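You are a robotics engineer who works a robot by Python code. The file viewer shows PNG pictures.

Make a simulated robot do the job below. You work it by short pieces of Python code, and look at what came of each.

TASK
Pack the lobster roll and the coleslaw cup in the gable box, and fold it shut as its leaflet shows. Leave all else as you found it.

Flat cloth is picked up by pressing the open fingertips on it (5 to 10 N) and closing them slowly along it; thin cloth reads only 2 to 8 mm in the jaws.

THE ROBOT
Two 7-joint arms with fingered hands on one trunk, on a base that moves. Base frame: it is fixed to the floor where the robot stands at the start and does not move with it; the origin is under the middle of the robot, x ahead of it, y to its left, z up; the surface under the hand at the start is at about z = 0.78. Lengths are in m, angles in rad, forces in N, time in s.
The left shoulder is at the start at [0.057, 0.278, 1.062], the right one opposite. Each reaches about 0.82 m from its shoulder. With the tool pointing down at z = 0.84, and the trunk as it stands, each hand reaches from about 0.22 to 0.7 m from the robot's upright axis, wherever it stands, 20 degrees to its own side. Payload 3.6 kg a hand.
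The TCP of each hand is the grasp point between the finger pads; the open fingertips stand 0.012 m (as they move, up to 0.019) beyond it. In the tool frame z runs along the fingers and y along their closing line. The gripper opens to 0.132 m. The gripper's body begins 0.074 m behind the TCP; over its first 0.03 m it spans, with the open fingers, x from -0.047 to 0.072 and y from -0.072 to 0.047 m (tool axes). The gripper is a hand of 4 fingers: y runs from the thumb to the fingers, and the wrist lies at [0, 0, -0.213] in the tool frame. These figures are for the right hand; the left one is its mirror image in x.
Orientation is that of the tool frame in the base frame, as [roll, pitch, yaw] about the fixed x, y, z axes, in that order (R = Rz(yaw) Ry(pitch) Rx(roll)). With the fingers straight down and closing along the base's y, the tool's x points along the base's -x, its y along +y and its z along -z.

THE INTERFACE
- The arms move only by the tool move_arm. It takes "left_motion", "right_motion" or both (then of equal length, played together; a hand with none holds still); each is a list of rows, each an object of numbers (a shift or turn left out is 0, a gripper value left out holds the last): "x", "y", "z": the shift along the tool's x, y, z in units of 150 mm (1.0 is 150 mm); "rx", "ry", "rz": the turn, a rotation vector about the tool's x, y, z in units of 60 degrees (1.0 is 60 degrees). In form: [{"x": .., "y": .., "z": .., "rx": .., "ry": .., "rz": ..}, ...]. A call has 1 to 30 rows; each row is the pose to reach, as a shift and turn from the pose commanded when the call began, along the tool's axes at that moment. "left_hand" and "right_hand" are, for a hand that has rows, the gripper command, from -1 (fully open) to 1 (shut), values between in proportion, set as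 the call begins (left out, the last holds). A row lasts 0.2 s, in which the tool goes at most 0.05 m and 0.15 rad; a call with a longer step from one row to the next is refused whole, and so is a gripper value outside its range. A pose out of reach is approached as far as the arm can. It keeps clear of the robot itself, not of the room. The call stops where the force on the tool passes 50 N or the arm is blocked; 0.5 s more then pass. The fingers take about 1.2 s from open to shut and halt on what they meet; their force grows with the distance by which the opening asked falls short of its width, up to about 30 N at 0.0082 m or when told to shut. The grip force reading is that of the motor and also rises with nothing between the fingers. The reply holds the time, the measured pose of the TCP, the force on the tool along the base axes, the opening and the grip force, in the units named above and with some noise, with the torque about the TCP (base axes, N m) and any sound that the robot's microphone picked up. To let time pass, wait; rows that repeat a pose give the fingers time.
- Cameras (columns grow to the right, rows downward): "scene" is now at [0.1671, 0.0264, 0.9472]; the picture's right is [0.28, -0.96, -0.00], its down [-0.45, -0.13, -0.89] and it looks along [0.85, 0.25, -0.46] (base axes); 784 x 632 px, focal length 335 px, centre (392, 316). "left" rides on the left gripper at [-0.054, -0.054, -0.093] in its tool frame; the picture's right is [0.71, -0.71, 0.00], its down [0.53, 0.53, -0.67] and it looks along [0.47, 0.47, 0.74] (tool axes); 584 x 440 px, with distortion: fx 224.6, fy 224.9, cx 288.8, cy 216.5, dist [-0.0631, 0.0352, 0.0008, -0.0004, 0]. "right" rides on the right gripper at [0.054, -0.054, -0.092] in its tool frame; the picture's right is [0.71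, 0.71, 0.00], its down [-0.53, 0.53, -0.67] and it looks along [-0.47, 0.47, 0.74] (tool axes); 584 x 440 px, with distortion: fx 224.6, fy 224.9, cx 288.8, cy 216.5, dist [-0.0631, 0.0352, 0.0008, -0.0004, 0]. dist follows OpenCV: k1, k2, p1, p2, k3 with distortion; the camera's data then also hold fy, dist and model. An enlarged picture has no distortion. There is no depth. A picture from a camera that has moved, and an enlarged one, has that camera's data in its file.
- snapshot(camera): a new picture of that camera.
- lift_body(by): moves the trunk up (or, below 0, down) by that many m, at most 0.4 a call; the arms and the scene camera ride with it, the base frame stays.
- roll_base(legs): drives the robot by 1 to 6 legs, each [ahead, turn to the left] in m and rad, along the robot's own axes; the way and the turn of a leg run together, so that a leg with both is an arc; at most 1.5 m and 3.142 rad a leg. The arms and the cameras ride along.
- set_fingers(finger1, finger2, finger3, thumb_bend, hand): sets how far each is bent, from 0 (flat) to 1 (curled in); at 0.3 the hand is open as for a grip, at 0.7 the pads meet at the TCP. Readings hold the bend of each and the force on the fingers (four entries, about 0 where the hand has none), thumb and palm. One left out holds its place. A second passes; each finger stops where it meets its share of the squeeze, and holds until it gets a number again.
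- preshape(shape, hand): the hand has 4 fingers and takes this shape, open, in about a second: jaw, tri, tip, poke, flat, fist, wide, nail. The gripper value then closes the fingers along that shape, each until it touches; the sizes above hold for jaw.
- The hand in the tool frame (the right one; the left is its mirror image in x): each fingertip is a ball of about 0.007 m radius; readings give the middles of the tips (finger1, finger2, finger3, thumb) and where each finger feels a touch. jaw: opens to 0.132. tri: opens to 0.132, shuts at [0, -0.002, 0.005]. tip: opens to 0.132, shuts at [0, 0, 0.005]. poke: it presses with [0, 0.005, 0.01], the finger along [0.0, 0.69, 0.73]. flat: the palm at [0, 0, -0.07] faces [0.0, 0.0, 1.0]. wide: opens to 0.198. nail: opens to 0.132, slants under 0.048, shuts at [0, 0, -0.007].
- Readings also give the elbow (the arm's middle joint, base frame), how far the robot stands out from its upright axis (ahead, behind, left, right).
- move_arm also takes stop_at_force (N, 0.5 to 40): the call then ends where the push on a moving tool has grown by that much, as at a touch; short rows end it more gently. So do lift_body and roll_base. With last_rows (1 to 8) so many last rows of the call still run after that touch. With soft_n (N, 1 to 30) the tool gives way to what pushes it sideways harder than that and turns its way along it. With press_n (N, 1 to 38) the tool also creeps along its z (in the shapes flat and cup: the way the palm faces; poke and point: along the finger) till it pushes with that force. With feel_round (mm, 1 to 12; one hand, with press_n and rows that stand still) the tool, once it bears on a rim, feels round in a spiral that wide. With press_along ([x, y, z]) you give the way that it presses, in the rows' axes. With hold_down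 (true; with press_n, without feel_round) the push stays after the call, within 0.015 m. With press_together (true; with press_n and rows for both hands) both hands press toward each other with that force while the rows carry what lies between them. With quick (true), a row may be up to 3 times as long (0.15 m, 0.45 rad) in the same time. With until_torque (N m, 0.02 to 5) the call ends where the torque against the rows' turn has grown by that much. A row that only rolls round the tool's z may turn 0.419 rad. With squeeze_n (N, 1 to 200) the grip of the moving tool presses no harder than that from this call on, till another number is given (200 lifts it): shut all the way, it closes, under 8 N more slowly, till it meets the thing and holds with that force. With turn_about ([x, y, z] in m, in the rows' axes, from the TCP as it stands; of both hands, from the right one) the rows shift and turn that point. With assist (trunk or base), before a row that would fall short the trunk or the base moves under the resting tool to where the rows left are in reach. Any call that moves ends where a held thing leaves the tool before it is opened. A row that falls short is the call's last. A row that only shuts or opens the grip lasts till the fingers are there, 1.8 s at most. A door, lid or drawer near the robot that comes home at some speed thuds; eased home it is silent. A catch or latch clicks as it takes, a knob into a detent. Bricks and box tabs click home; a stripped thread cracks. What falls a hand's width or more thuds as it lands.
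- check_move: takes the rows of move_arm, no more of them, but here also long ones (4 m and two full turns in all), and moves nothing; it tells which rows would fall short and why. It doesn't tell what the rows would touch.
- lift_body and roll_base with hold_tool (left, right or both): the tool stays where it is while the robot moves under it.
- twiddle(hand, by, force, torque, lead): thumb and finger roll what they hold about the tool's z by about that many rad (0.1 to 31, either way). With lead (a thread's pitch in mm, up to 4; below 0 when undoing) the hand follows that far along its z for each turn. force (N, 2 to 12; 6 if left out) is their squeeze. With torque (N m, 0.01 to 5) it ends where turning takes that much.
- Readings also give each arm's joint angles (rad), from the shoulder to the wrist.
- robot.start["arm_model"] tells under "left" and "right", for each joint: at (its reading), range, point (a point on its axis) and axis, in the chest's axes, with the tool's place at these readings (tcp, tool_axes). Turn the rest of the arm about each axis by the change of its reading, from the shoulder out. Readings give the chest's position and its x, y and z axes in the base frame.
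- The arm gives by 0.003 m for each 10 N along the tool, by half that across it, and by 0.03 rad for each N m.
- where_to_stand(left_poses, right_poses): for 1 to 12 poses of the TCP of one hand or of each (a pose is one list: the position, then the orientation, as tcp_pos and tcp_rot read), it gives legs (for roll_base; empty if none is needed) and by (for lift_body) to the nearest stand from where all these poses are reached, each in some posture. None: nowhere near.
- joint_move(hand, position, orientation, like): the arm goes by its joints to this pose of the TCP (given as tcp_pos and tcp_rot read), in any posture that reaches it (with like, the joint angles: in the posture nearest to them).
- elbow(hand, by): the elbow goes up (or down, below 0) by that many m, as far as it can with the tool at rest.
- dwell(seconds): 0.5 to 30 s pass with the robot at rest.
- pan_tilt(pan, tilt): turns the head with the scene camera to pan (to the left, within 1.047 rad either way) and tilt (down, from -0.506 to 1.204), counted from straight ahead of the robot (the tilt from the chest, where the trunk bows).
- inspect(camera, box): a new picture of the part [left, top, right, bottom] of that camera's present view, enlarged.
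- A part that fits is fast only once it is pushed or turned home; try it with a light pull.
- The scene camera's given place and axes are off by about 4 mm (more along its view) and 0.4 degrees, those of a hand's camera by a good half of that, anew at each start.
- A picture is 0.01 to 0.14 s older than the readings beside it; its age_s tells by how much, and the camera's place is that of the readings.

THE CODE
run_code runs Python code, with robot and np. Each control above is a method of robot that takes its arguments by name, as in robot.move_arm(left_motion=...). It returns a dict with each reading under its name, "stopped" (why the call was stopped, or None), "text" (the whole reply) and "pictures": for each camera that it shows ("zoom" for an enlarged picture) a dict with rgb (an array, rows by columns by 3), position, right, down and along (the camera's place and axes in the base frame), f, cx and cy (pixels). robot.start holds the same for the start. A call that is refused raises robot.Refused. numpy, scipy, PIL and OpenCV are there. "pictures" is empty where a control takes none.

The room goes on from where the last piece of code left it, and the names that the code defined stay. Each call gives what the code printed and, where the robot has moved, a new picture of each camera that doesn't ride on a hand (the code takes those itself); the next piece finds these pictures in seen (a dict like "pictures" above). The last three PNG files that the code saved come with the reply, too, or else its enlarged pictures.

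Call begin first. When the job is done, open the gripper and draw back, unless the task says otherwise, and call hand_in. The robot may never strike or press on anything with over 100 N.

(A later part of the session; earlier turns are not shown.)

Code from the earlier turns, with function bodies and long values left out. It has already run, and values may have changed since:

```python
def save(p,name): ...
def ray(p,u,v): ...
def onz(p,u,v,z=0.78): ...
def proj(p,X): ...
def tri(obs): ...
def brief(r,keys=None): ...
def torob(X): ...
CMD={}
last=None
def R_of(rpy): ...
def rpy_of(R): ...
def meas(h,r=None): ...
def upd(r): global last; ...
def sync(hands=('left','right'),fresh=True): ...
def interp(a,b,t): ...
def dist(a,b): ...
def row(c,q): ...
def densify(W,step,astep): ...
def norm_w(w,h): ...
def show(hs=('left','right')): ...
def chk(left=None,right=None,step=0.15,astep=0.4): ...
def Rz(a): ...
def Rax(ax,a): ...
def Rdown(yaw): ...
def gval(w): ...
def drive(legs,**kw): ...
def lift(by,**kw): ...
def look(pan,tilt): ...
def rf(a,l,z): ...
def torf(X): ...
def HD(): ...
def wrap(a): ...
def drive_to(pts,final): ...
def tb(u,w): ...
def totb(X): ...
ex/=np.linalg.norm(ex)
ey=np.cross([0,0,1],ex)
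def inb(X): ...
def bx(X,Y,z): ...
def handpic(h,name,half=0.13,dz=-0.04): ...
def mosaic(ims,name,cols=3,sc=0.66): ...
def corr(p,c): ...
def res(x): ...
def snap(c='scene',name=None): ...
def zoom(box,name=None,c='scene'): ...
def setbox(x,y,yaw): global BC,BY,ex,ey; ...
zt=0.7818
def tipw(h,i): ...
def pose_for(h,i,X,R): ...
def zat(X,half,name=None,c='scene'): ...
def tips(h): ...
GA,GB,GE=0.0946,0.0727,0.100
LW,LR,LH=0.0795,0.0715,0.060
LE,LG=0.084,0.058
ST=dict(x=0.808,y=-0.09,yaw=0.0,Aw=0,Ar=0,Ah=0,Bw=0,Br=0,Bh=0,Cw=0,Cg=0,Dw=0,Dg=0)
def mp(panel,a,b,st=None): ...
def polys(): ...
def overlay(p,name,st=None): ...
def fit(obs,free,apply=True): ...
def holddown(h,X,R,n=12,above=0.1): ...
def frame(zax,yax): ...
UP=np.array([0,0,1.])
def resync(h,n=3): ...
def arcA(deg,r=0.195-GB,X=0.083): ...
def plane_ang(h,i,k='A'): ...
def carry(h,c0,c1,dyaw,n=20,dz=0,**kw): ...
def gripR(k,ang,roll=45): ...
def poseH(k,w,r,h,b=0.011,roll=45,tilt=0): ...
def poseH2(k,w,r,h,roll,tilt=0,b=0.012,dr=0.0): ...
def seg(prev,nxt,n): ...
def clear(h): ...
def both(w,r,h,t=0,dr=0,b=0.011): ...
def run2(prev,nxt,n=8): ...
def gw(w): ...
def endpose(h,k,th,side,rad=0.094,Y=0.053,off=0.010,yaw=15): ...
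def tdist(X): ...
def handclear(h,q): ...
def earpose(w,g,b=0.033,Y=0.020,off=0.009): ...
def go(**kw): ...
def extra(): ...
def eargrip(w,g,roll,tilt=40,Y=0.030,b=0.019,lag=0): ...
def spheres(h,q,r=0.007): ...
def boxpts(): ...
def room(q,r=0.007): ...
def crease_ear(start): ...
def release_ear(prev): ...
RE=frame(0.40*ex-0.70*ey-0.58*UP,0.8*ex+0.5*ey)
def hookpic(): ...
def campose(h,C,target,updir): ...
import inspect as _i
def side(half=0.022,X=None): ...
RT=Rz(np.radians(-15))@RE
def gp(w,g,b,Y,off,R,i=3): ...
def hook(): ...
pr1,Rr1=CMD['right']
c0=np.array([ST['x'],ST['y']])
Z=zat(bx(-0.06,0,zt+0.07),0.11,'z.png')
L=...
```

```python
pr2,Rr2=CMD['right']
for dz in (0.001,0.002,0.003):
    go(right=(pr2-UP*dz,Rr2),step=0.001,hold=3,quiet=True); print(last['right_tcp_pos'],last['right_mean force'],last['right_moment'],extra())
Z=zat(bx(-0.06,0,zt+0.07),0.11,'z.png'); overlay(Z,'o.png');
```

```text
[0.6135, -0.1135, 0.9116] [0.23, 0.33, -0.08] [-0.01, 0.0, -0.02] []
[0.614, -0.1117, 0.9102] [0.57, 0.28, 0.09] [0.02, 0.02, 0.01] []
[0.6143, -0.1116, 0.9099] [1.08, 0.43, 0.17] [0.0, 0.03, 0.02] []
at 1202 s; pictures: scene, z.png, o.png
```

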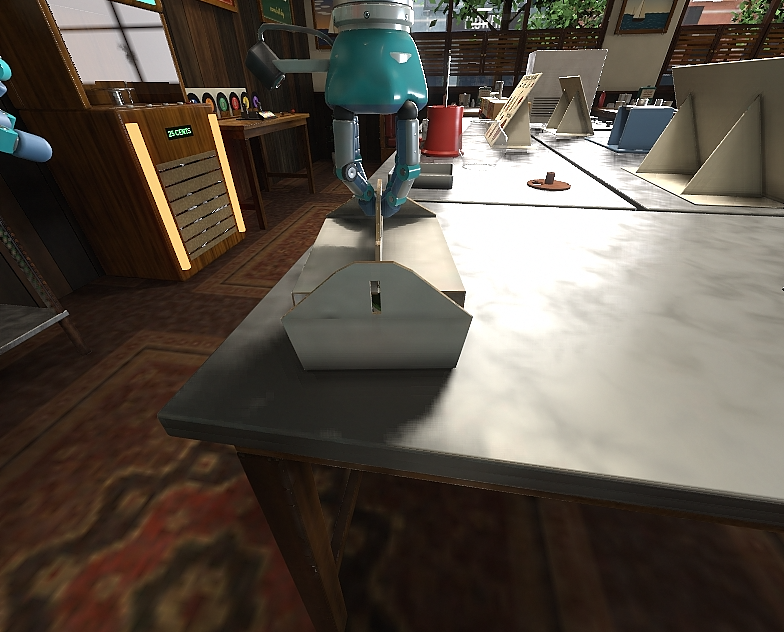

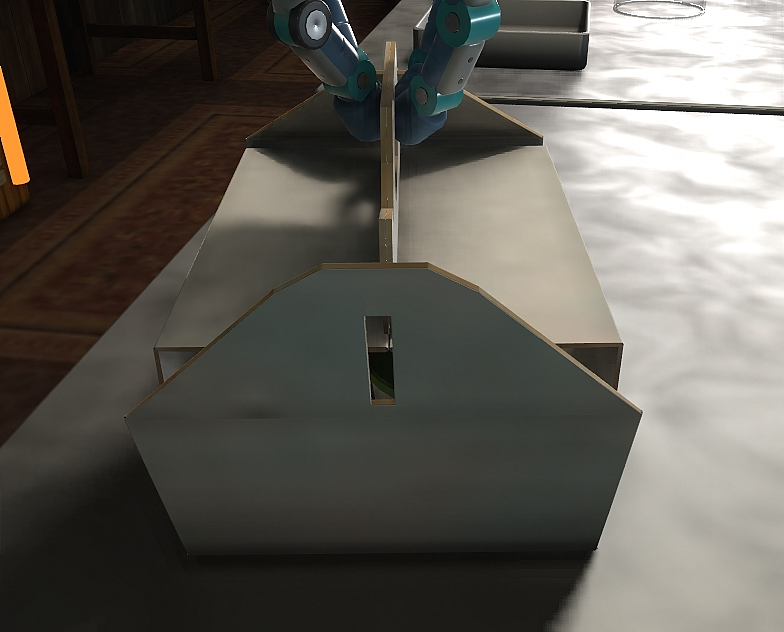

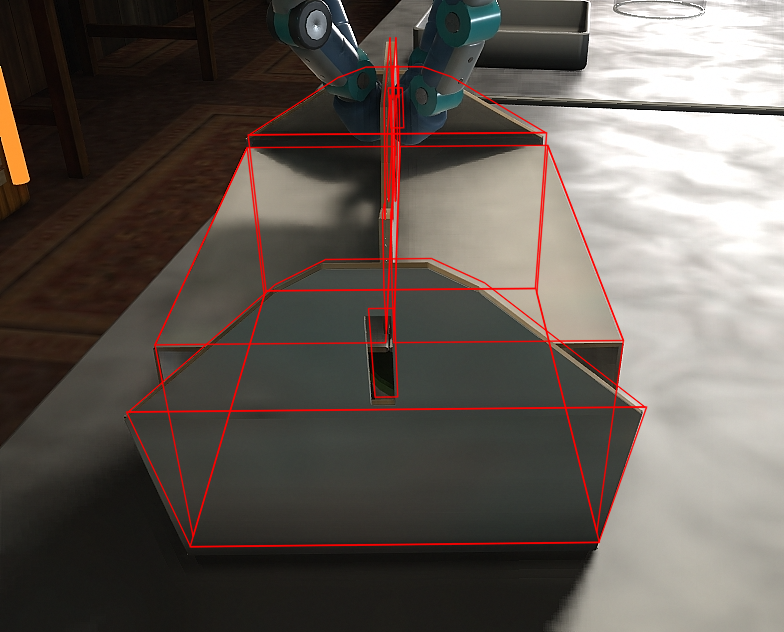

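```python
L=[('Cw',0.0725,LE,125,418),('Cw',-0.0725,LE,642,413),('Cw',0.0725,0,187,554),('Cw',-0.0725,0,597,549),
('Bw',-GA,LW,155,348),('Aw',-GA,LW,622,344),('Bw',GA,LW,247,148),('Aw',GA,LW,545,147),
('Cg',0.0031,0.0415,364,316),('Cg',-0.0031,0.0415,391,316),('Cg',0.0031,0.0058,371,405),('Cg',-0.0031,0.0058,396,404)]
fit([(Z,L)],['x','y','yaw','Cw','Cg'])
upd(robot.preshape(shape='jaw',hand='left'))
w0,g0=ST['Cw'],ST['Cg']
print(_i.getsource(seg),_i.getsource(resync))
BP=None
def mkBP():
    global BP
    P=[]
    for pan,pts in polys():
        if pan=='Cg': continue
        for i in range(len(pts)):
            a_,b_=np.array(pts[i]),np.array(pts[(i+1)%len(pts)])
            P+=[mp(pan,*(a_+(b_-a_)*t)) for t in np.linspace(0,1,12)]
    BP=np.array(P)
mkBP()
for roll in (45,):
    q0=eargrip(w0,g0,roll); pre=(q0[0]-q0[1][:,2]*0.10,q0[1])
    print(inb(pre[0]),pre[0][2],q0[1][:,2],dist(CMD['left'],pre), room(q0,0.02))
    path=[pre,q0]+[eargrip(w,g,45,lag=l) for w,g,l in [(62,20,1),(57,36,2),(48,56,4),(42,76,4)]]
    print([room(q) for q in path])
    chk(left=path)
```

```text
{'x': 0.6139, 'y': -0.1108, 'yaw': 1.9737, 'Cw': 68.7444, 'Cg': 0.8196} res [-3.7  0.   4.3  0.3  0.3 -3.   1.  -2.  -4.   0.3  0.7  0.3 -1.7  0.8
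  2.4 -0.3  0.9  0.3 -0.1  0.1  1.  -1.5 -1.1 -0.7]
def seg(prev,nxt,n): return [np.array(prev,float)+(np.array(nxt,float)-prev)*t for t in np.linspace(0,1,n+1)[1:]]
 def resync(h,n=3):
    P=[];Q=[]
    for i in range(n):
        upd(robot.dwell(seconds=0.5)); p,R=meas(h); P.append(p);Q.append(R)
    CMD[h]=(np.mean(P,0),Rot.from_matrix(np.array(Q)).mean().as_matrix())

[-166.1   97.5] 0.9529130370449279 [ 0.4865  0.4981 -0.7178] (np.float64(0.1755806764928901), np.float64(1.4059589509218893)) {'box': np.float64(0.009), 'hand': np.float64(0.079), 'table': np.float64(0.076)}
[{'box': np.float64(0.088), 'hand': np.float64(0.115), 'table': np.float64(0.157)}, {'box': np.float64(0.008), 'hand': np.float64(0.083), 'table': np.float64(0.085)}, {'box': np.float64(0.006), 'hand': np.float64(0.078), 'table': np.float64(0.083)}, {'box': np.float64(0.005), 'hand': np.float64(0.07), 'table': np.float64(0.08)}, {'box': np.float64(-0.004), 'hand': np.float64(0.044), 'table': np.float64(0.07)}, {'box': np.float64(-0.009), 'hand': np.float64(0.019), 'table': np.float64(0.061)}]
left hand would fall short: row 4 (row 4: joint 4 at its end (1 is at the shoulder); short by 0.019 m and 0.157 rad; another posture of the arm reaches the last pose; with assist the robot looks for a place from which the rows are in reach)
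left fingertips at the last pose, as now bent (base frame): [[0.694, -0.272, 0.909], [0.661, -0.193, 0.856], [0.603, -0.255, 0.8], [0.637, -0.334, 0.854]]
at 1203 s; pictures: scene
```

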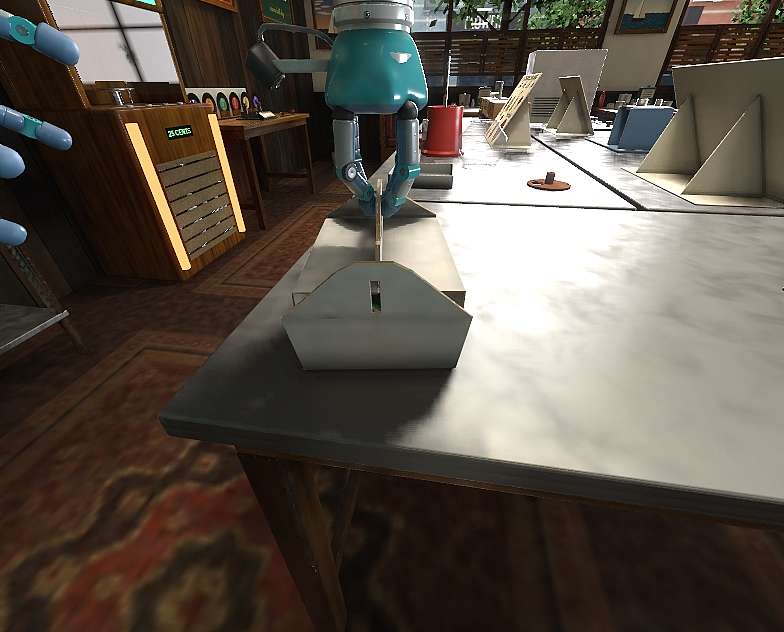

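```python
def rooms(q,r=0.007):
    S=spheres('left',q,r); Hs=spheres('right',meas('right'))
    m=min((np.linalg.norm(c-c2)-rr-r2,i,j) for i,(c,rr) in enumerate(S) for j,(c2,r2) in enumerate(Hs)); return (round(float(m[0]),3),m[1],m[2])
for tilt in (40,48):
    q0=eargrip(w0,g0,45,tilt=tilt); a_=np.radians(w0+g0); d=-ex*np.cos(a_)+UP*np.sin(a_)
    pre=(q0[0]+ey*0.09+d*0.025,q0[1]); pre0=(q0[0]+ey*0.17+d*0.04+ex*0.03,q0[1])
    path=[pre0,pre,q0]+[eargrip(w,g,45,tilt=tilt,lag=l) for w,g,l in [(62,20,1),(55,36,2),(46,56,4),(40,74,4)]]
    print(tilt,[rooms(q) for q in path],[round(float(room(q,0.02)['box']),3) for q in path[:3]])
    chk(left=path)
```

```text
40 [(0.126, 7, 0), (0.113, 7, 0), (0.083, 7, 11), (0.078, 7, 11), (0.076, 1, 0), (0.05, 3, 0), (0.027, 3, 0)] [0.123, 0.058, 0.009]
left hand would fall short: row 4 (row 4: joint 7 at its end (1 is at the shoulder); short by 0.008 m and 0.14 rad; another posture of the arm reaches the last pose; with assist the robot looks for a place from which the rows are in reach)
left fingertips at the last pose, as now bent (base frame): [[0.697, -0.279, 0.905], [0.662, -0.196, 0.859], [0.602, -0.255, 0.801], [0.638, -0.336, 0.848]]
48 [(0.13, 7, 0), (0.114, 7, 0), (0.083, 7, 11), (0.079, 7, 11), (0.08, 7, 11), (0.068, 3, 0), (0.053, 3, 0)] [0.125, 0.059, 0.009]
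left hand would fall short: row 4, 5 (row 4: joint 7 at its end (1 is at the shoulder); short by 0.02 m and 0.332 rad; another posture of the arm reaches the last pose; with assist the robot looks for a place from which the rows are in reach)
left fingertips at the last pose, as now bent (base frame): [[0.691, -0.278, 0.91], [0.657, -0.196, 0.863], [0.608, -0.255, 0.796], [0.643, -0.337, 0.844]]
at 1203 s; pictures: scene
```

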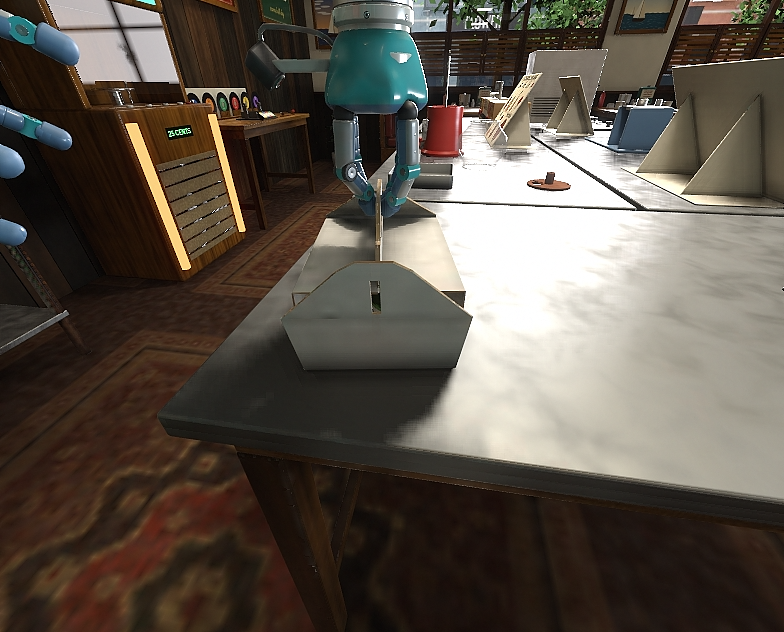

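```python
print([j['range'] for j in robot.start['arm_model']['left']['joints']] if 'joints' in robot.start['arm_model']['left'] else robot.start['arm_model']['left'])
print(last['left_joint angles'])
for roll in (45,-45,135):
  for tilt in (30,40):
    q0=eargrip(w0,g0,roll,tilt=tilt); a_=np.radians(w0+g0); d=-ex*np.cos(a_)+UP*np.sin(a_)
    pre=(q0[0]+ey*0.07+d*0.03,q0[1]); pre0=(q0[0]+ey*0.12+d*0.05+ex*0.03,q0[1])
    path=[pre0,pre,q0]+[eargrip(w,g,roll,tilt=tilt,lag=l) for w,g,l in [(62,20,1),(55,36,2),(46,56,4),(40,74,4)]]
    print(roll,tilt,[rooms(q)[0] for q in path],[round(float(room(q,0.02)['box']),3) for q in path[:3]],[round(float(room(q,0.02)['table']),3) for q in path[-1:]], round(dist(CMD['left'],pre0)[1],2))
    r=robot.check_move(left_motion=[row(CMD['left'],q) for q in densify({'left':path},0.15,0.4)['left']]); print('   ',r['text'].split('\n')[0][:200])
```

```text
{'at': [1.37776, 0.96813, -0.84683, 1.76174, -1.52926, 1.89002, -0.49532], 'range': [[-1.15192, 2.96706], [-0.40143, 2.56563], [-2.56563, 2.56563], [0.03491, 2.51327], [-2.86234, 2.86234], [-2.00713, 2.00713], [-3.00197, 3.00197]], 'point': [[0.0188, 0.2146, 0.0014], [0.0385, 0.2778, 0.017], [0.1106, 0.3374, 0.0207], [0.2958, 0.4551, 0.0401], [0.3603, 0.3923, 0.0754], [0.4436, 0.2288, 0.1436], [0.4479, 0.2288, 0.0888]], 'axis': [[0.0003, -0.9553, -0.2955], [0.1908, -0.2901, 0.9378], [-0.7703, -0.6364, -0.0401], [0.2601, -0.2561, -0.931], [-0.4254, 0.8352, -0.3486], [0.8769, 0.4757, 0.0695], [-0.079, 0.0, 0.9969]], 'slides': [False, False, False, False, False, False, False], 'tcp': [0.4604, 0.2288, -0.0686], 'tool_axes': [[-0.9969, -0.0004, -0.079], [-0.0004, 1.0, 0.0], [0.079, 0.0, -0.9969]]}
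[0.243, 0.915, 0.127, 2.178, -1.592, 1.309, -1.937]
45 30 [0.093, 0.109, 0.083, 0.078, 0.069, 0.033, -0.001] [0.085, 0.051, 0.01] [0.053] 1.44
    every row is in reach
45 40 [0.096, 0.11, 0.083, 0.078, 0.076, 0.05, 0.027] [0.088, 0.049, 0.009] [0.051] 1.41
    every row is in reach
-45 30 [0.093, 0.109, 0.083, 0.078, 0.063, 0.033, -0.001] [0.085, 0.051, 0.01] [0.053] 0.36
    every row is in reach
-45 40 [0.096, 0.11, 0.083, 0.078, 0.066, 0.043, 0.024] [0.088, 0.049, 0.009] [0.051] 0.26
    every row is in reach
135 30 [0.093, 0.109, 0.083, 0.078, 0.069, 0.033, -0.001] [0.085, 0.051, 0.01] [0.053] 2.98
    left hand would fall short: row 4, 5, 6, 7, 8, 9, 10, 11, 12, 13, 14 (row 4: joint 7 at its end (1 is at the shoulder); short by 0.012 m and 0.314 rad; another posture of the arm reaches the last pose
135 40 [0.096, 0.11, 0.083, 0.078, 0.076, 0.05, 0.027] [0.088, 0.049, 0.009] [0.051] 2.97
    left hand would fall short: row 4, 5, 6, 7, 8, 9, 10, 11, 12, 13, 14 (row 4: joint 7 at its end (1 is at the shoulder); short by 0.014 m and 0.367 rad; another posture of the arm reaches the last pose
at 1203 s; pictures: scene
```

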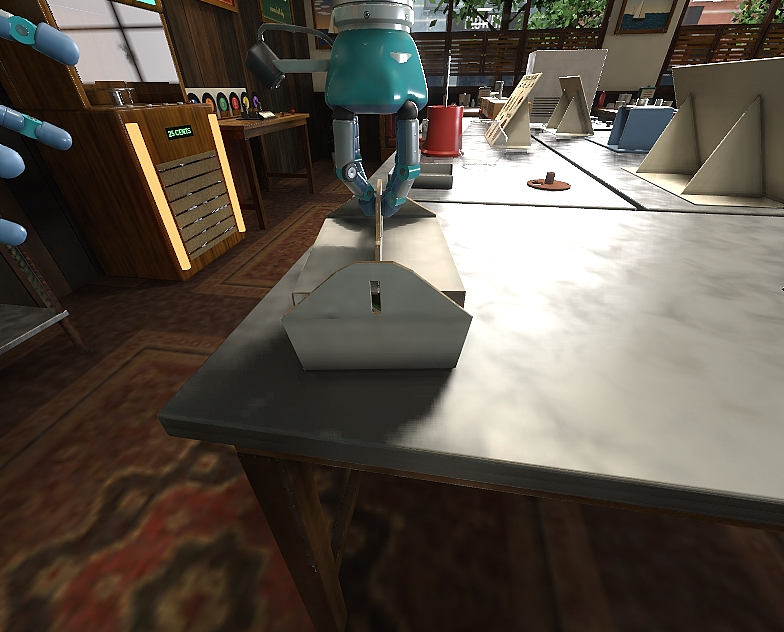

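```python
q0=eargrip(w0,g0,45); a_=np.radians(w0+g0); d=-ex*np.cos(a_)+UP*np.sin(a_)
pre=(q0[0]+ey*0.06+d*0.03,q0[1]); pre0=(q0[0]+ey*0.12+d*0.05+ex*0.03,q0[1])
go(left=CMD['left'],lg=gval(0.035),hold=5,quiet=True)
go(left=[pre0,pre],step=0.015,astep=0.08,hold=2)
resync('left',2)
print(tips('left'),last['left_joint angles'])
Z=zat(bx(-0.12,0.04,zt+0.10),0.11,'z.png'); Lz=snap('left','l.png')
```

```text
left p [ 0.5886 -0.283   0.9103] err [0.0017 0.0022 0.0011] aerr 0.003 F [-0.3, 0.1, -0.1] w 0.034 ff [0.0, 0.0, 0.0, 0.0, 0.1, 0.0]
  >> ["left joints allow a turn about the tool's z of: [1.396, -6.283]"]
[[-166.9, 74.0, 910.2], [-134.4, 73.3, 922.4], [-126.9, 101.1, 902.6], [-158.8, 99.8, 890.1]] [0.464, 0.761, -0.457, 2.454, -2.096, 1.375, -2.787]
at 1213 s; pictures: scene, z.png, l.png
```

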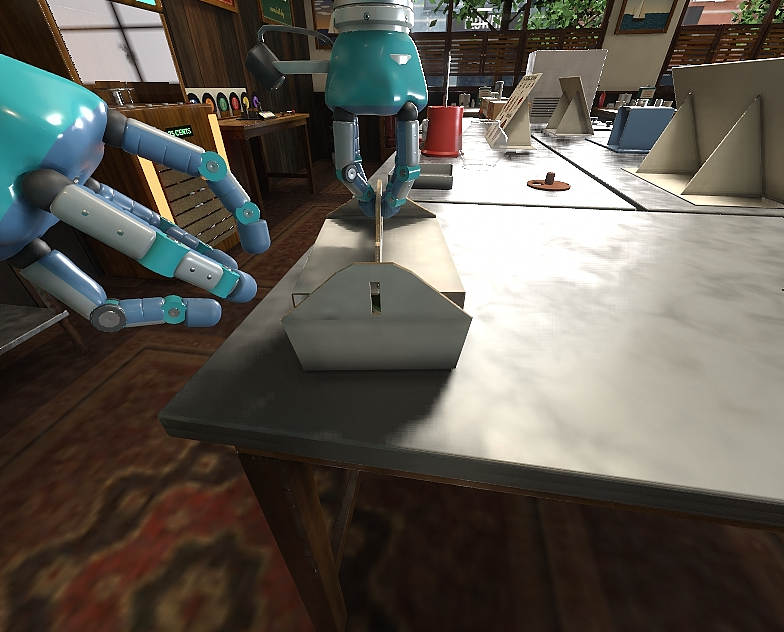

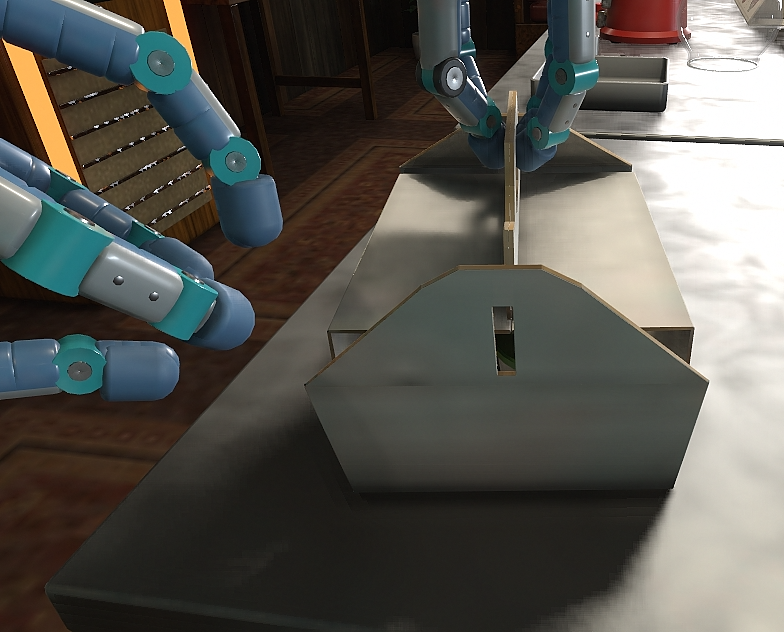

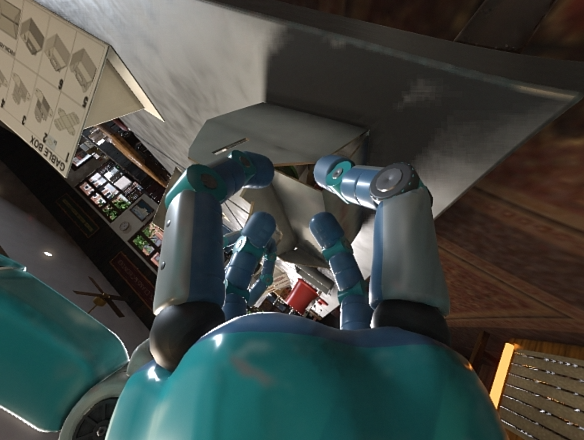

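```python
go(left=[q0],step=0.006,hold=3,stop_at_force=4)
print(tips('left'),last['left_joint angles'])
go(left=q0,lg=1,squeeze_n=15,hold=7)
print(last['left_mean force'],last['left_finger forces'],last['left_moment'],last['right_contact_force'],extra())
Z=zat(bx(-0.12,0.02,zt+0.08),0.09,'z.png')
```

```text
left p [ 0.6363 -0.2531  0.8811] err [-0.0017 -0.0011 -0.    ] aerr 0.003 F [-0.3, -0.1, 0.0] w 0.034 ff [0.0, 0.0, 0.0, 0.0, 0.0, 0.0]
  >> ["left joints allow a turn about the tool's z of: [1.571, -2.618]"]
[[-158.0, 18.3, 881.1], [-125.5, 17.6, 893.3], [-118.0, 45.4, 873.5], [-149.9, 44.0, 861.0]] [0.527, 0.597, -0.639, 2.344, -2.293, 1.368, -2.752]
left p [ 0.6378 -0.2524  0.8802] err [-0.0002 -0.0004 -0.0009] aerr 0.003 F [0.5, 0.9, 0.0] w 0.0035 ff [15.7, 14.0, 12.9, 0.0, 16.0, 0.0]
  >> ["left joints allow a turn about the tool's z of: [1.571, -2.618]"]
[-0.22, 0.13, -0.04] [15.7, 14.0, 12.9, 0.0, 16.0, 0.0] [0.0, -0.02, 0.03] [-0.3, 0.5, 0.4] []
at 1220 s; pictures: scene, z.png
```

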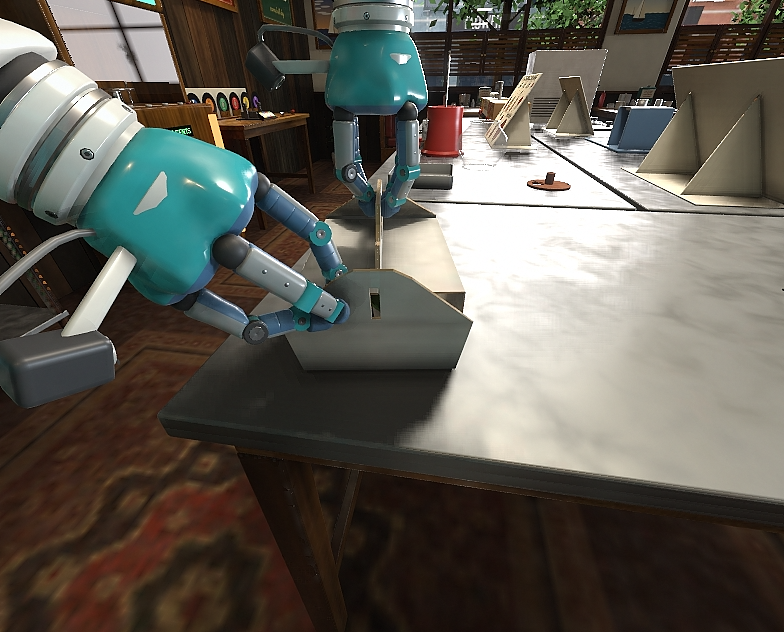

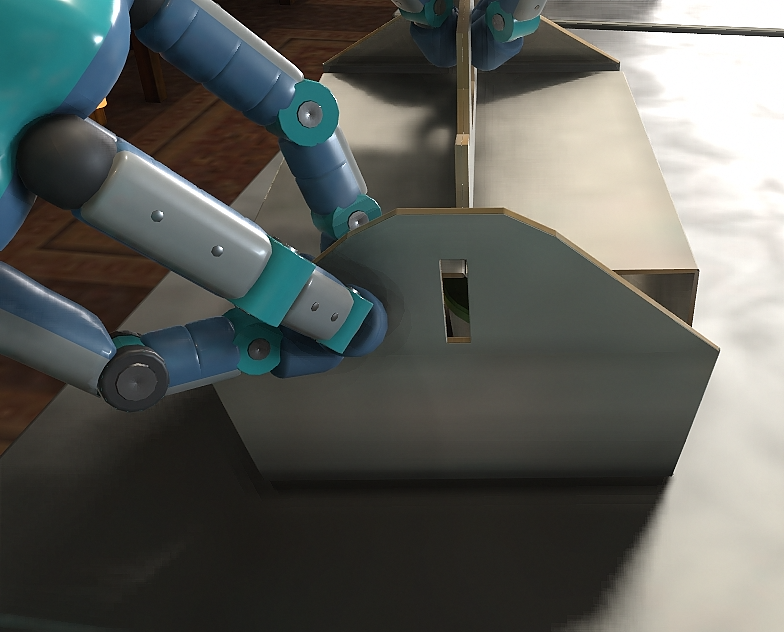

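```python
prev=(w0,g0,0); ims=[]
for nxt in [(62,18,1),(55,36,2),(47,56,4),(41,74,4)]:
    go(left=[eargrip(w,g,45,lag=l) for w,g,l in seg(prev,nxt,7)],step=0.006,hold=4,quiet=True); prev=nxt
    print(nxt,last['left_mean force'],last['left_finger forces'],last['left_moment'],last['right_mean force'],rooms(CMD['left']),extra())
    Z=zat(bx(-0.12,0.02,zt+0.07),0.09); st=dict(ST); st.update(Cw=nxt[0],Cg=nxt[1])
    ims.append(overlay(Z,'c.png',st))
    if np.linalg.norm(last['left_mean force'])>7: break
mosaic(ims,'c.png',2,0.8)
```

```text
(62, 18, 1) [-0.65, 1.3, -0.09] [17.7, 13.9, 15.7, 0.0, 15.6, 0.0] [0.09, 0.01, 0.01] [0.51, -1.18, -0.04] (0.08, 7, 11) []
(55, 36, 2) [-0.63, 2.21, -0.15] [18.3, 13.8, 17.6, 0.1, 15.9, 0.0] [0.13, 0.06, 0.0] [0.22, -1.82, 0.49] (0.076, 1, 0) []
(47, 56, 4) [-1.02, 2.86, -0.06] [19.0, 15.1, 18.7, 0.0, 16.2, 0.0] [0.09, 0.06, 0.01] [1.13, -1.57, 1.71] (0.046, 3, 0) []
(41, 74, 4) [-0.84, 3.33, 0.07] [18.9, 14.1, 19.1, 0.0, 16.0, 0.1] [0.1, 0.06, 0.03] [0.37, -2.45, 1.86] (0.024, 3, 0) []
at 1230 s; pictures: scene, c.png
```

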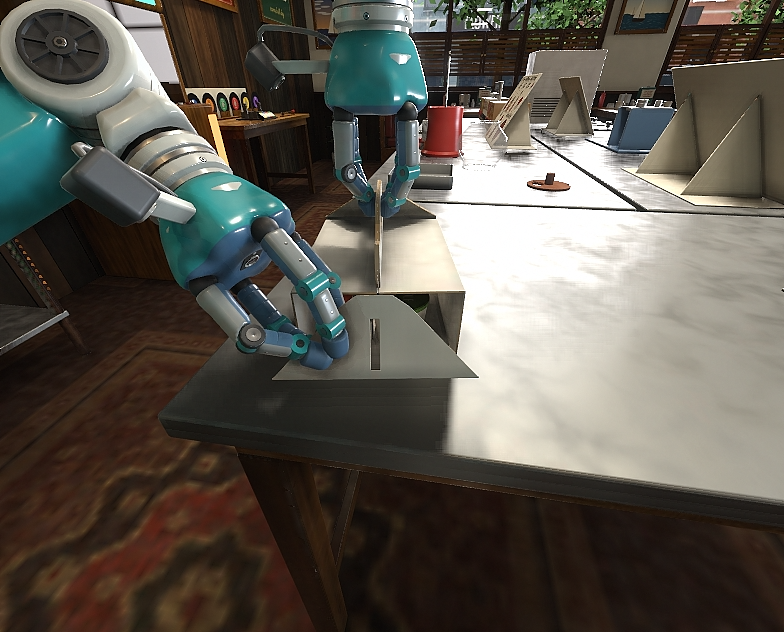

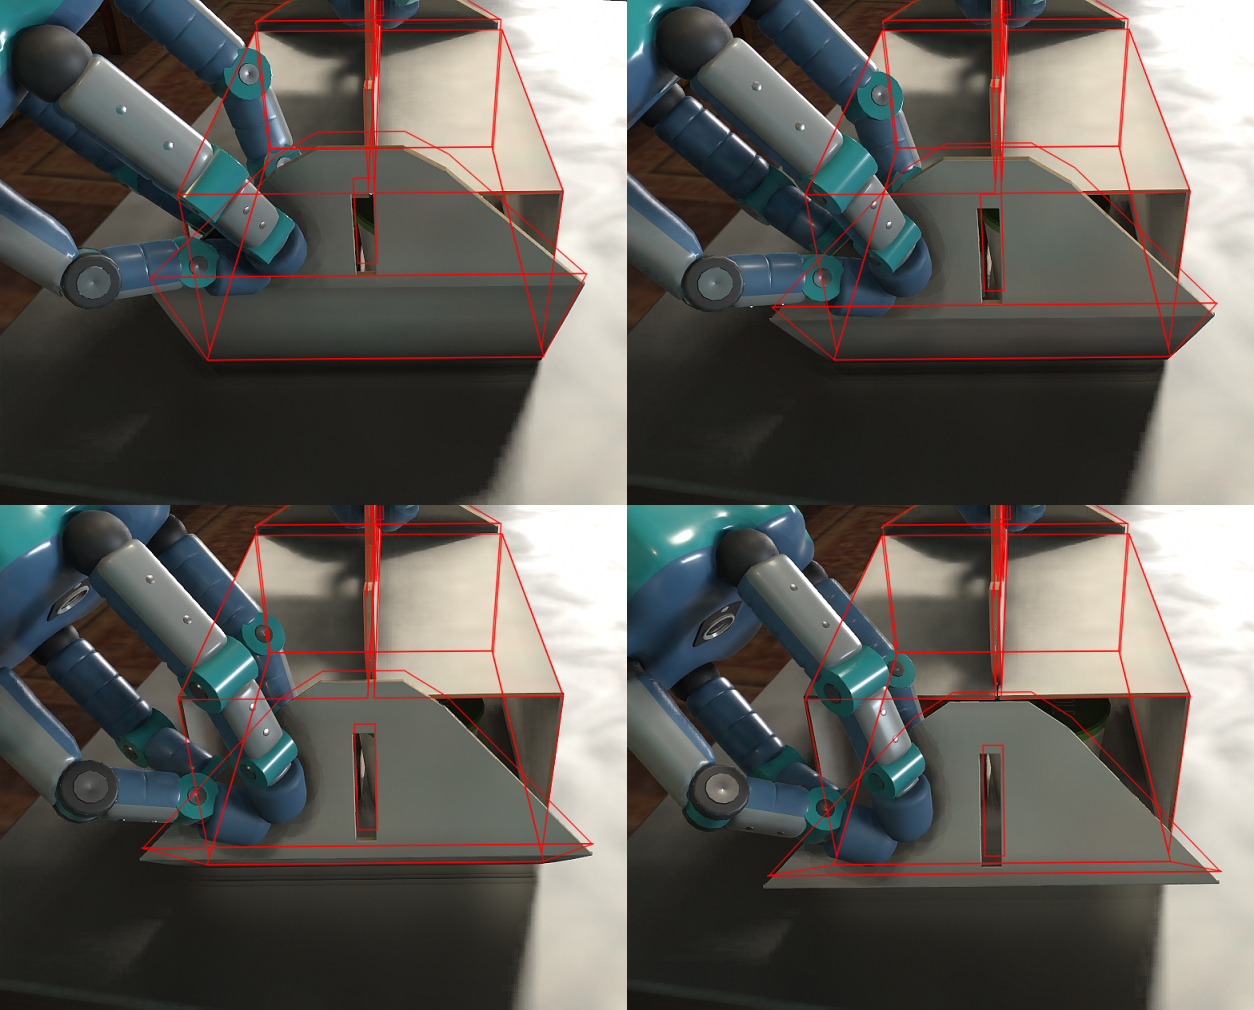

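```python
upd(robot.dwell(seconds=14))
go(left=[eargrip(w,g,45,lag=l) for w,g,l in seg(prev,(52,50,0),6)],step=0.006,hold=2,quiet=True)
print(last['left_mean force'],last['left_moment'])
go(left=CMD['left'],lg=gval(0.028),hold=5,quiet=True)
p,R=CMD['left']
go(left=[(p-R[:,2]*0.07,R),(p-R[:,2]*0.07+ey*0.12,R)],step=0.01)
Z=zat(bx(-0.09,0,zt+0.06),0.11,'z.png')
```

```text
[-0.52, 1.07, -0.35] [0.01, 0.02, 0.03]
left p [ 0.4842 -0.3151  0.9219] err [-0.001  -0.0008 -0.0011] aerr 0.003 F [-0.4, 0.1, 0.1] w 0.0285 ff [0.0, 0.0, 0.0, 0.0, 0.0, 0.1]
  >> ["left joints allow a turn about the tool's z of: [0.0, -6.109]"]
at 1253 s; pictures: scene, z.png
```

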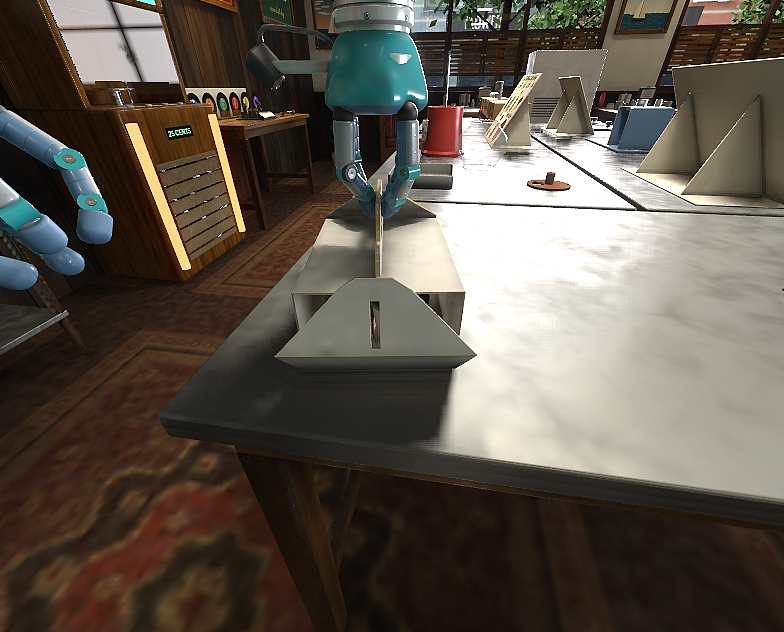

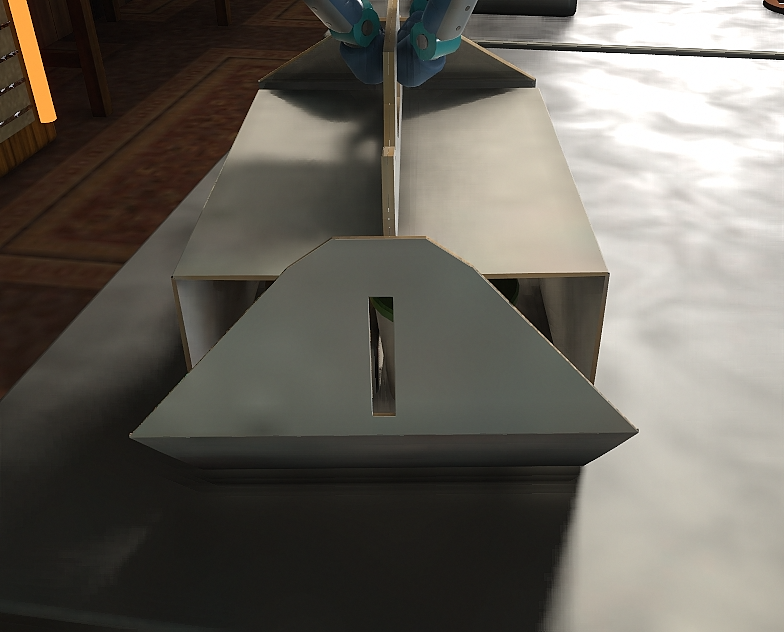

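```python
L=[('Cw',0.0725,LE,130,436),('Cw',-0.0725,LE,638,432),('Cw',0.0725,0,197,469),('Cw',-0.0725,0,583,465),
('Bw',-GA,LW,173,276),('Aw',-GA,LW,608,273),('Bw',GA,LW,259,89),('Aw',GA,LW,538,88),
('Cg',0.0031,0.0415,369,297),('Cg',-0.0031,0.0415,394,297),('Cg',0.0031,0.0058,372,416),('Cg',-0.0031,0.0058,397,416)]
fit([(Z,L)],['x','y','yaw','Cw','Cg'])
Lz=zat(bx(-0.08,0.02,zt+0.04),0.07,'l.png','left')
go(left=[(rf(0.42,0.27,0.95),RE)],step=0.02,astep=0.1,hold=1)
upd(robot.preshape(shape='poke',hand='left')); upd(robot.dwell(seconds=0.5))
print(last['left_fingertips'])
w0,g0=ST['Cw'],ST['Cg']
chk(left=[earpose(w0-5,g0,b=0.013,Y=0.024,off=0.05),earpose(w0-5,g0,b=0.013,Y=0.024),earpose(76,g0,b=0.013,Y=0.024),earpose(93,41,b=0.021,Y=0.024),earpose(93,35,b=0.052,Y=0.008)])
```

```text
{'x': 0.6138, 'y': -0.1114, 'yaw': 1.9723, 'Cw': 48.8964, 'Cg': 51.0541} res [-3.3  0.1  3.8 -0.4  5.2 -3.2  2.7 -2.6 -4.9  0.7  0.7  0.3 -1.8  1.
  1.2  0.2 -0.2  0.  -1.4 -0.1  1.   0.  -1.8 -0.2]
left p [ 0.4158 -0.2731  0.9491] err [-0.0012 -0.0003 -0.0009] aerr 0.009 F [0.2, -0.7, 0.0] w 0.0285 ff [0.2, 0.0, 0.0, 0.0, 0.1, 0.0]
  >> ["left joints allow a turn about the tool's z of: [0.873, -5.061]"]
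[[-0.0186, -0.0005, -0.0276], [0.0001, 0.0192, -0.0265], [0.0192, 0.0007, -0.0265], [-0.0001, -0.0004, 0.0052]]
left hand would fall short: row 2 (row 2: joint 4 at its end (1 is at the shoulder); short by 0.098 m and 0.0 rad; another posture of the arm reaches the last pose; with assist the robot looks for a place from which the rows are in reach)
left fingertips at the last pose, as now bent (base frame): [[0.624, -0.192, 0.946], [0.601, -0.189, 0.93], [0.61, -0.21, 0.915], [0.633, -0.181, 0.912]]
at 1259 s; pictures: scene, l.png
```

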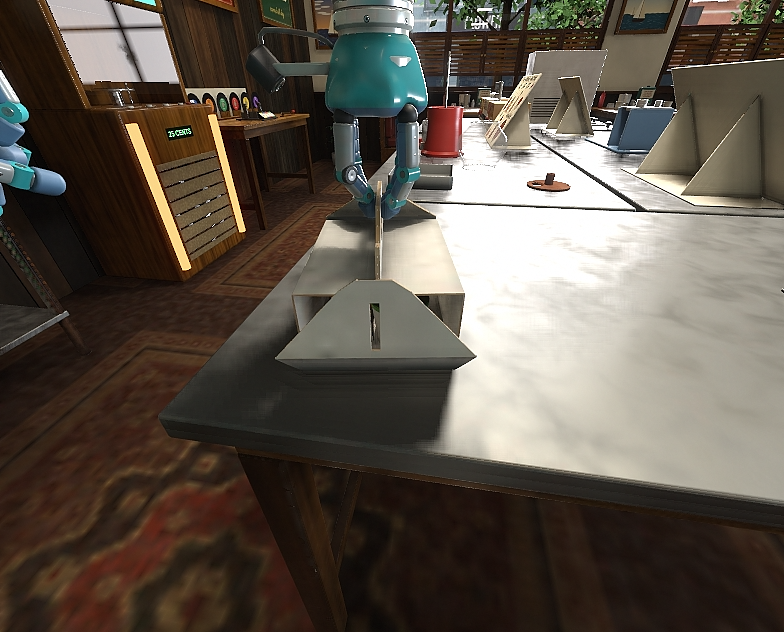

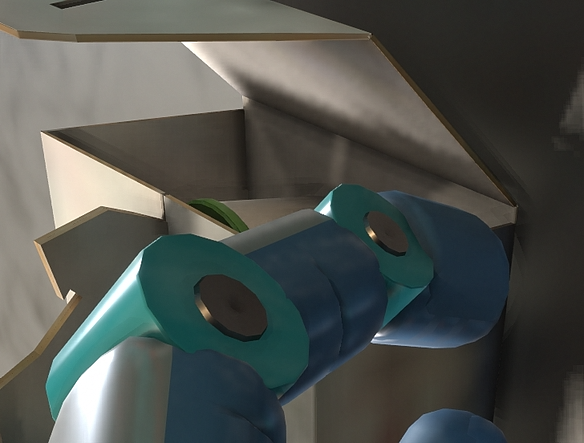

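```python
qa=earpose(w0-4,g0,b=0.013,Y=0.024,off=0.012)
print(inb(qa[0]),qa[0][2],torf(qa[0]),last['left_joint angles'])
mkBP()
way=[(qa[0]+ey*0.16+UP*0.03+ex*0.0,RE),(qa[0]+ey*0.08+UP*0.005,RE),qa]
print([room(q) for q in way])
chk(left=way+[earpose(76,g0,b=0.013,Y=0.024),earpose(93,41,b=0.021,Y=0.024),earpose(93,35,b=0.052,Y=0.008)],step=0.04)
```

```text
[-171.8   28. ] 0.8582115613638416 [0.3304 0.0492 0.8582] [0.195, 0.862, 0.126, 2.162, -1.625, 1.309, -2.005]
[{'box': np.float64(0.11), 'hand': np.float64(0.171), 'table': np.float64(0.086)}, {'box': np.float64(0.029), 'hand': np.float64(0.151), 'table': np.float64(0.061)}, {'box': np.float64(0.006), 'hand': np.float64(0.125), 'table': np.float64(0.056)}]
every row is in reach
left fingertips at the last pose, as now bent (base frame): [[0.624, -0.192, 0.946], [0.601, -0.189, 0.93], [0.61, -0.21, 0.915], [0.633, -0.181, 0.912]]
at 1259 s; pictures: scene
```

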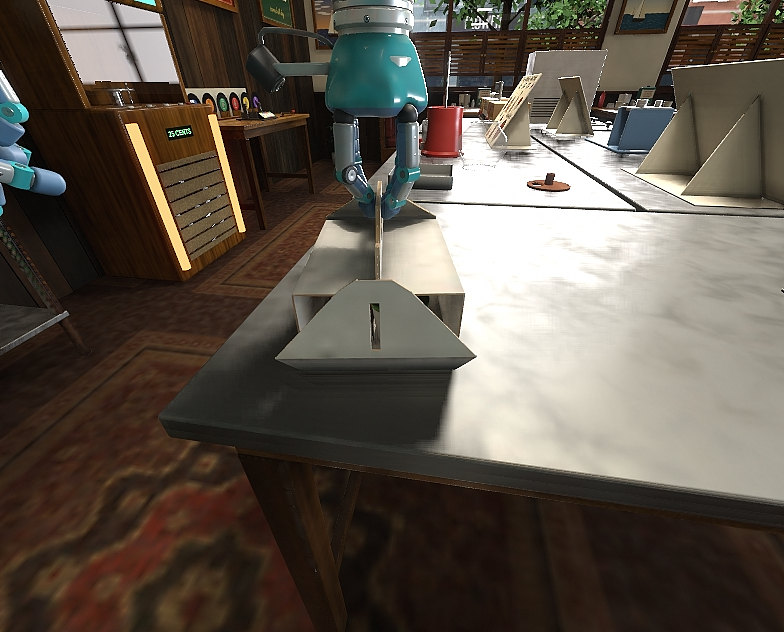

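```python
go(left=way[:2],step=0.015,hold=1,quiet=True); resync('left',2)
go(left=[qa],step=0.008,hold=2,quiet=True); print(last['left_mean force'],last['left_finger forces'])
go(left=[earpose(w,g,b=0.013,Y=0.024) for w,g in seg((w0-4,g0),(74,50),10)],step=0.005,hold=3,quiet=True)
print(last['left_mean force'],last['left_finger forces'],last['right_contact_force'],extra())
Z=zat(bx(-0.1,0,zt+0.11),0.045,'z.png')
Rr=snap('right','r.png')
```

```text
[-0.33, 0.12, 0.11] [0.0, 0.1, 0.1, 0.1, 0.1, 0.0]
[0.06, -0.43, -0.02] [0.0, 0.0, 0.1, 0.0, 0.3, 0.0] [-0.3, 0.1, 0.1] []
at 1271 s; pictures: scene, z.png, r.png
```

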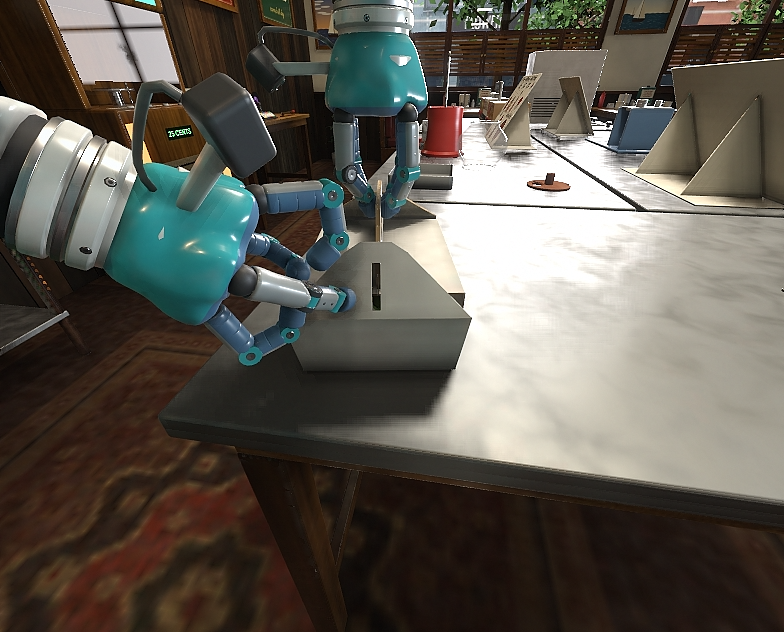

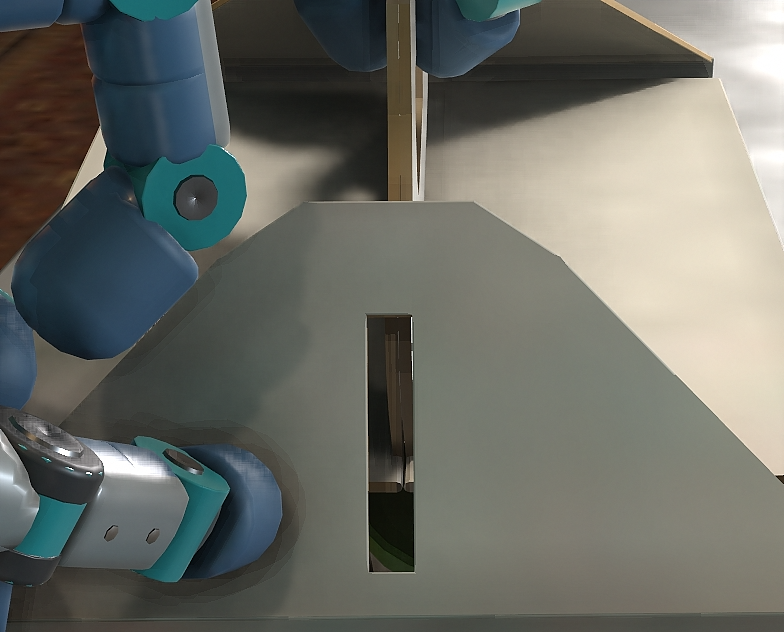

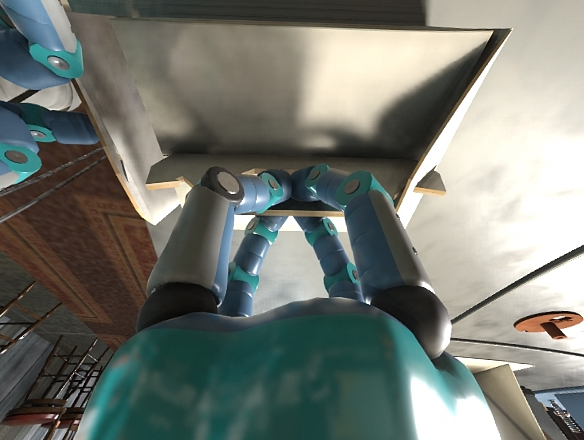

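```python
print(inb(Z['position']))
ims=[]; prev=(74,50,0.013)
def hook2(): 
    ims.append(zat(bx(-0.1,0,zt+0.11),0.045)['rgb']); ims.append(zoom([120,140,210,210],None,'right')['rgb'])
for nxt in [(78,47,0.013),(81,44,0.013),(85,40,0.014)]:
    go(left=[earpose(w,g,b=b_,Y=0.024) for w,g,b_ in seg(prev,nxt,3)],step=0.003,hold=3,quiet=True); prev=nxt
    F=np.array(last['left_mean force']); print(nxt,F,last['left_finger forces'],last['right_contact_force'],extra()); hook2()
    if np.linalg.norm(F)>5: break
mosaic(ims,'m.png',2,0.66)
```

```text
[-335.2  -10.2]
(78, 47, 0.013) [ 0.16 -0.2   0.08] [0.0, 0.0, 0.0, 0.1, 0.3, 0.0] [0.5, 0.6, 0.8] []
(81, 44, 0.013) [ 0.21 -0.6   0.83] [0.1, 0.1, 0.0, 0.1, 0.9, 0.0] [0.1, 0.3, -0.4] []
(85, 40, 0.014) [ 0.38 -2.69  1.92] [0.1, 0.1, 0.1, 0.0, 2.2, 0.0] [-0.5, 1.0, 0.1] []
at 1277 s; pictures: scene, m.png
```

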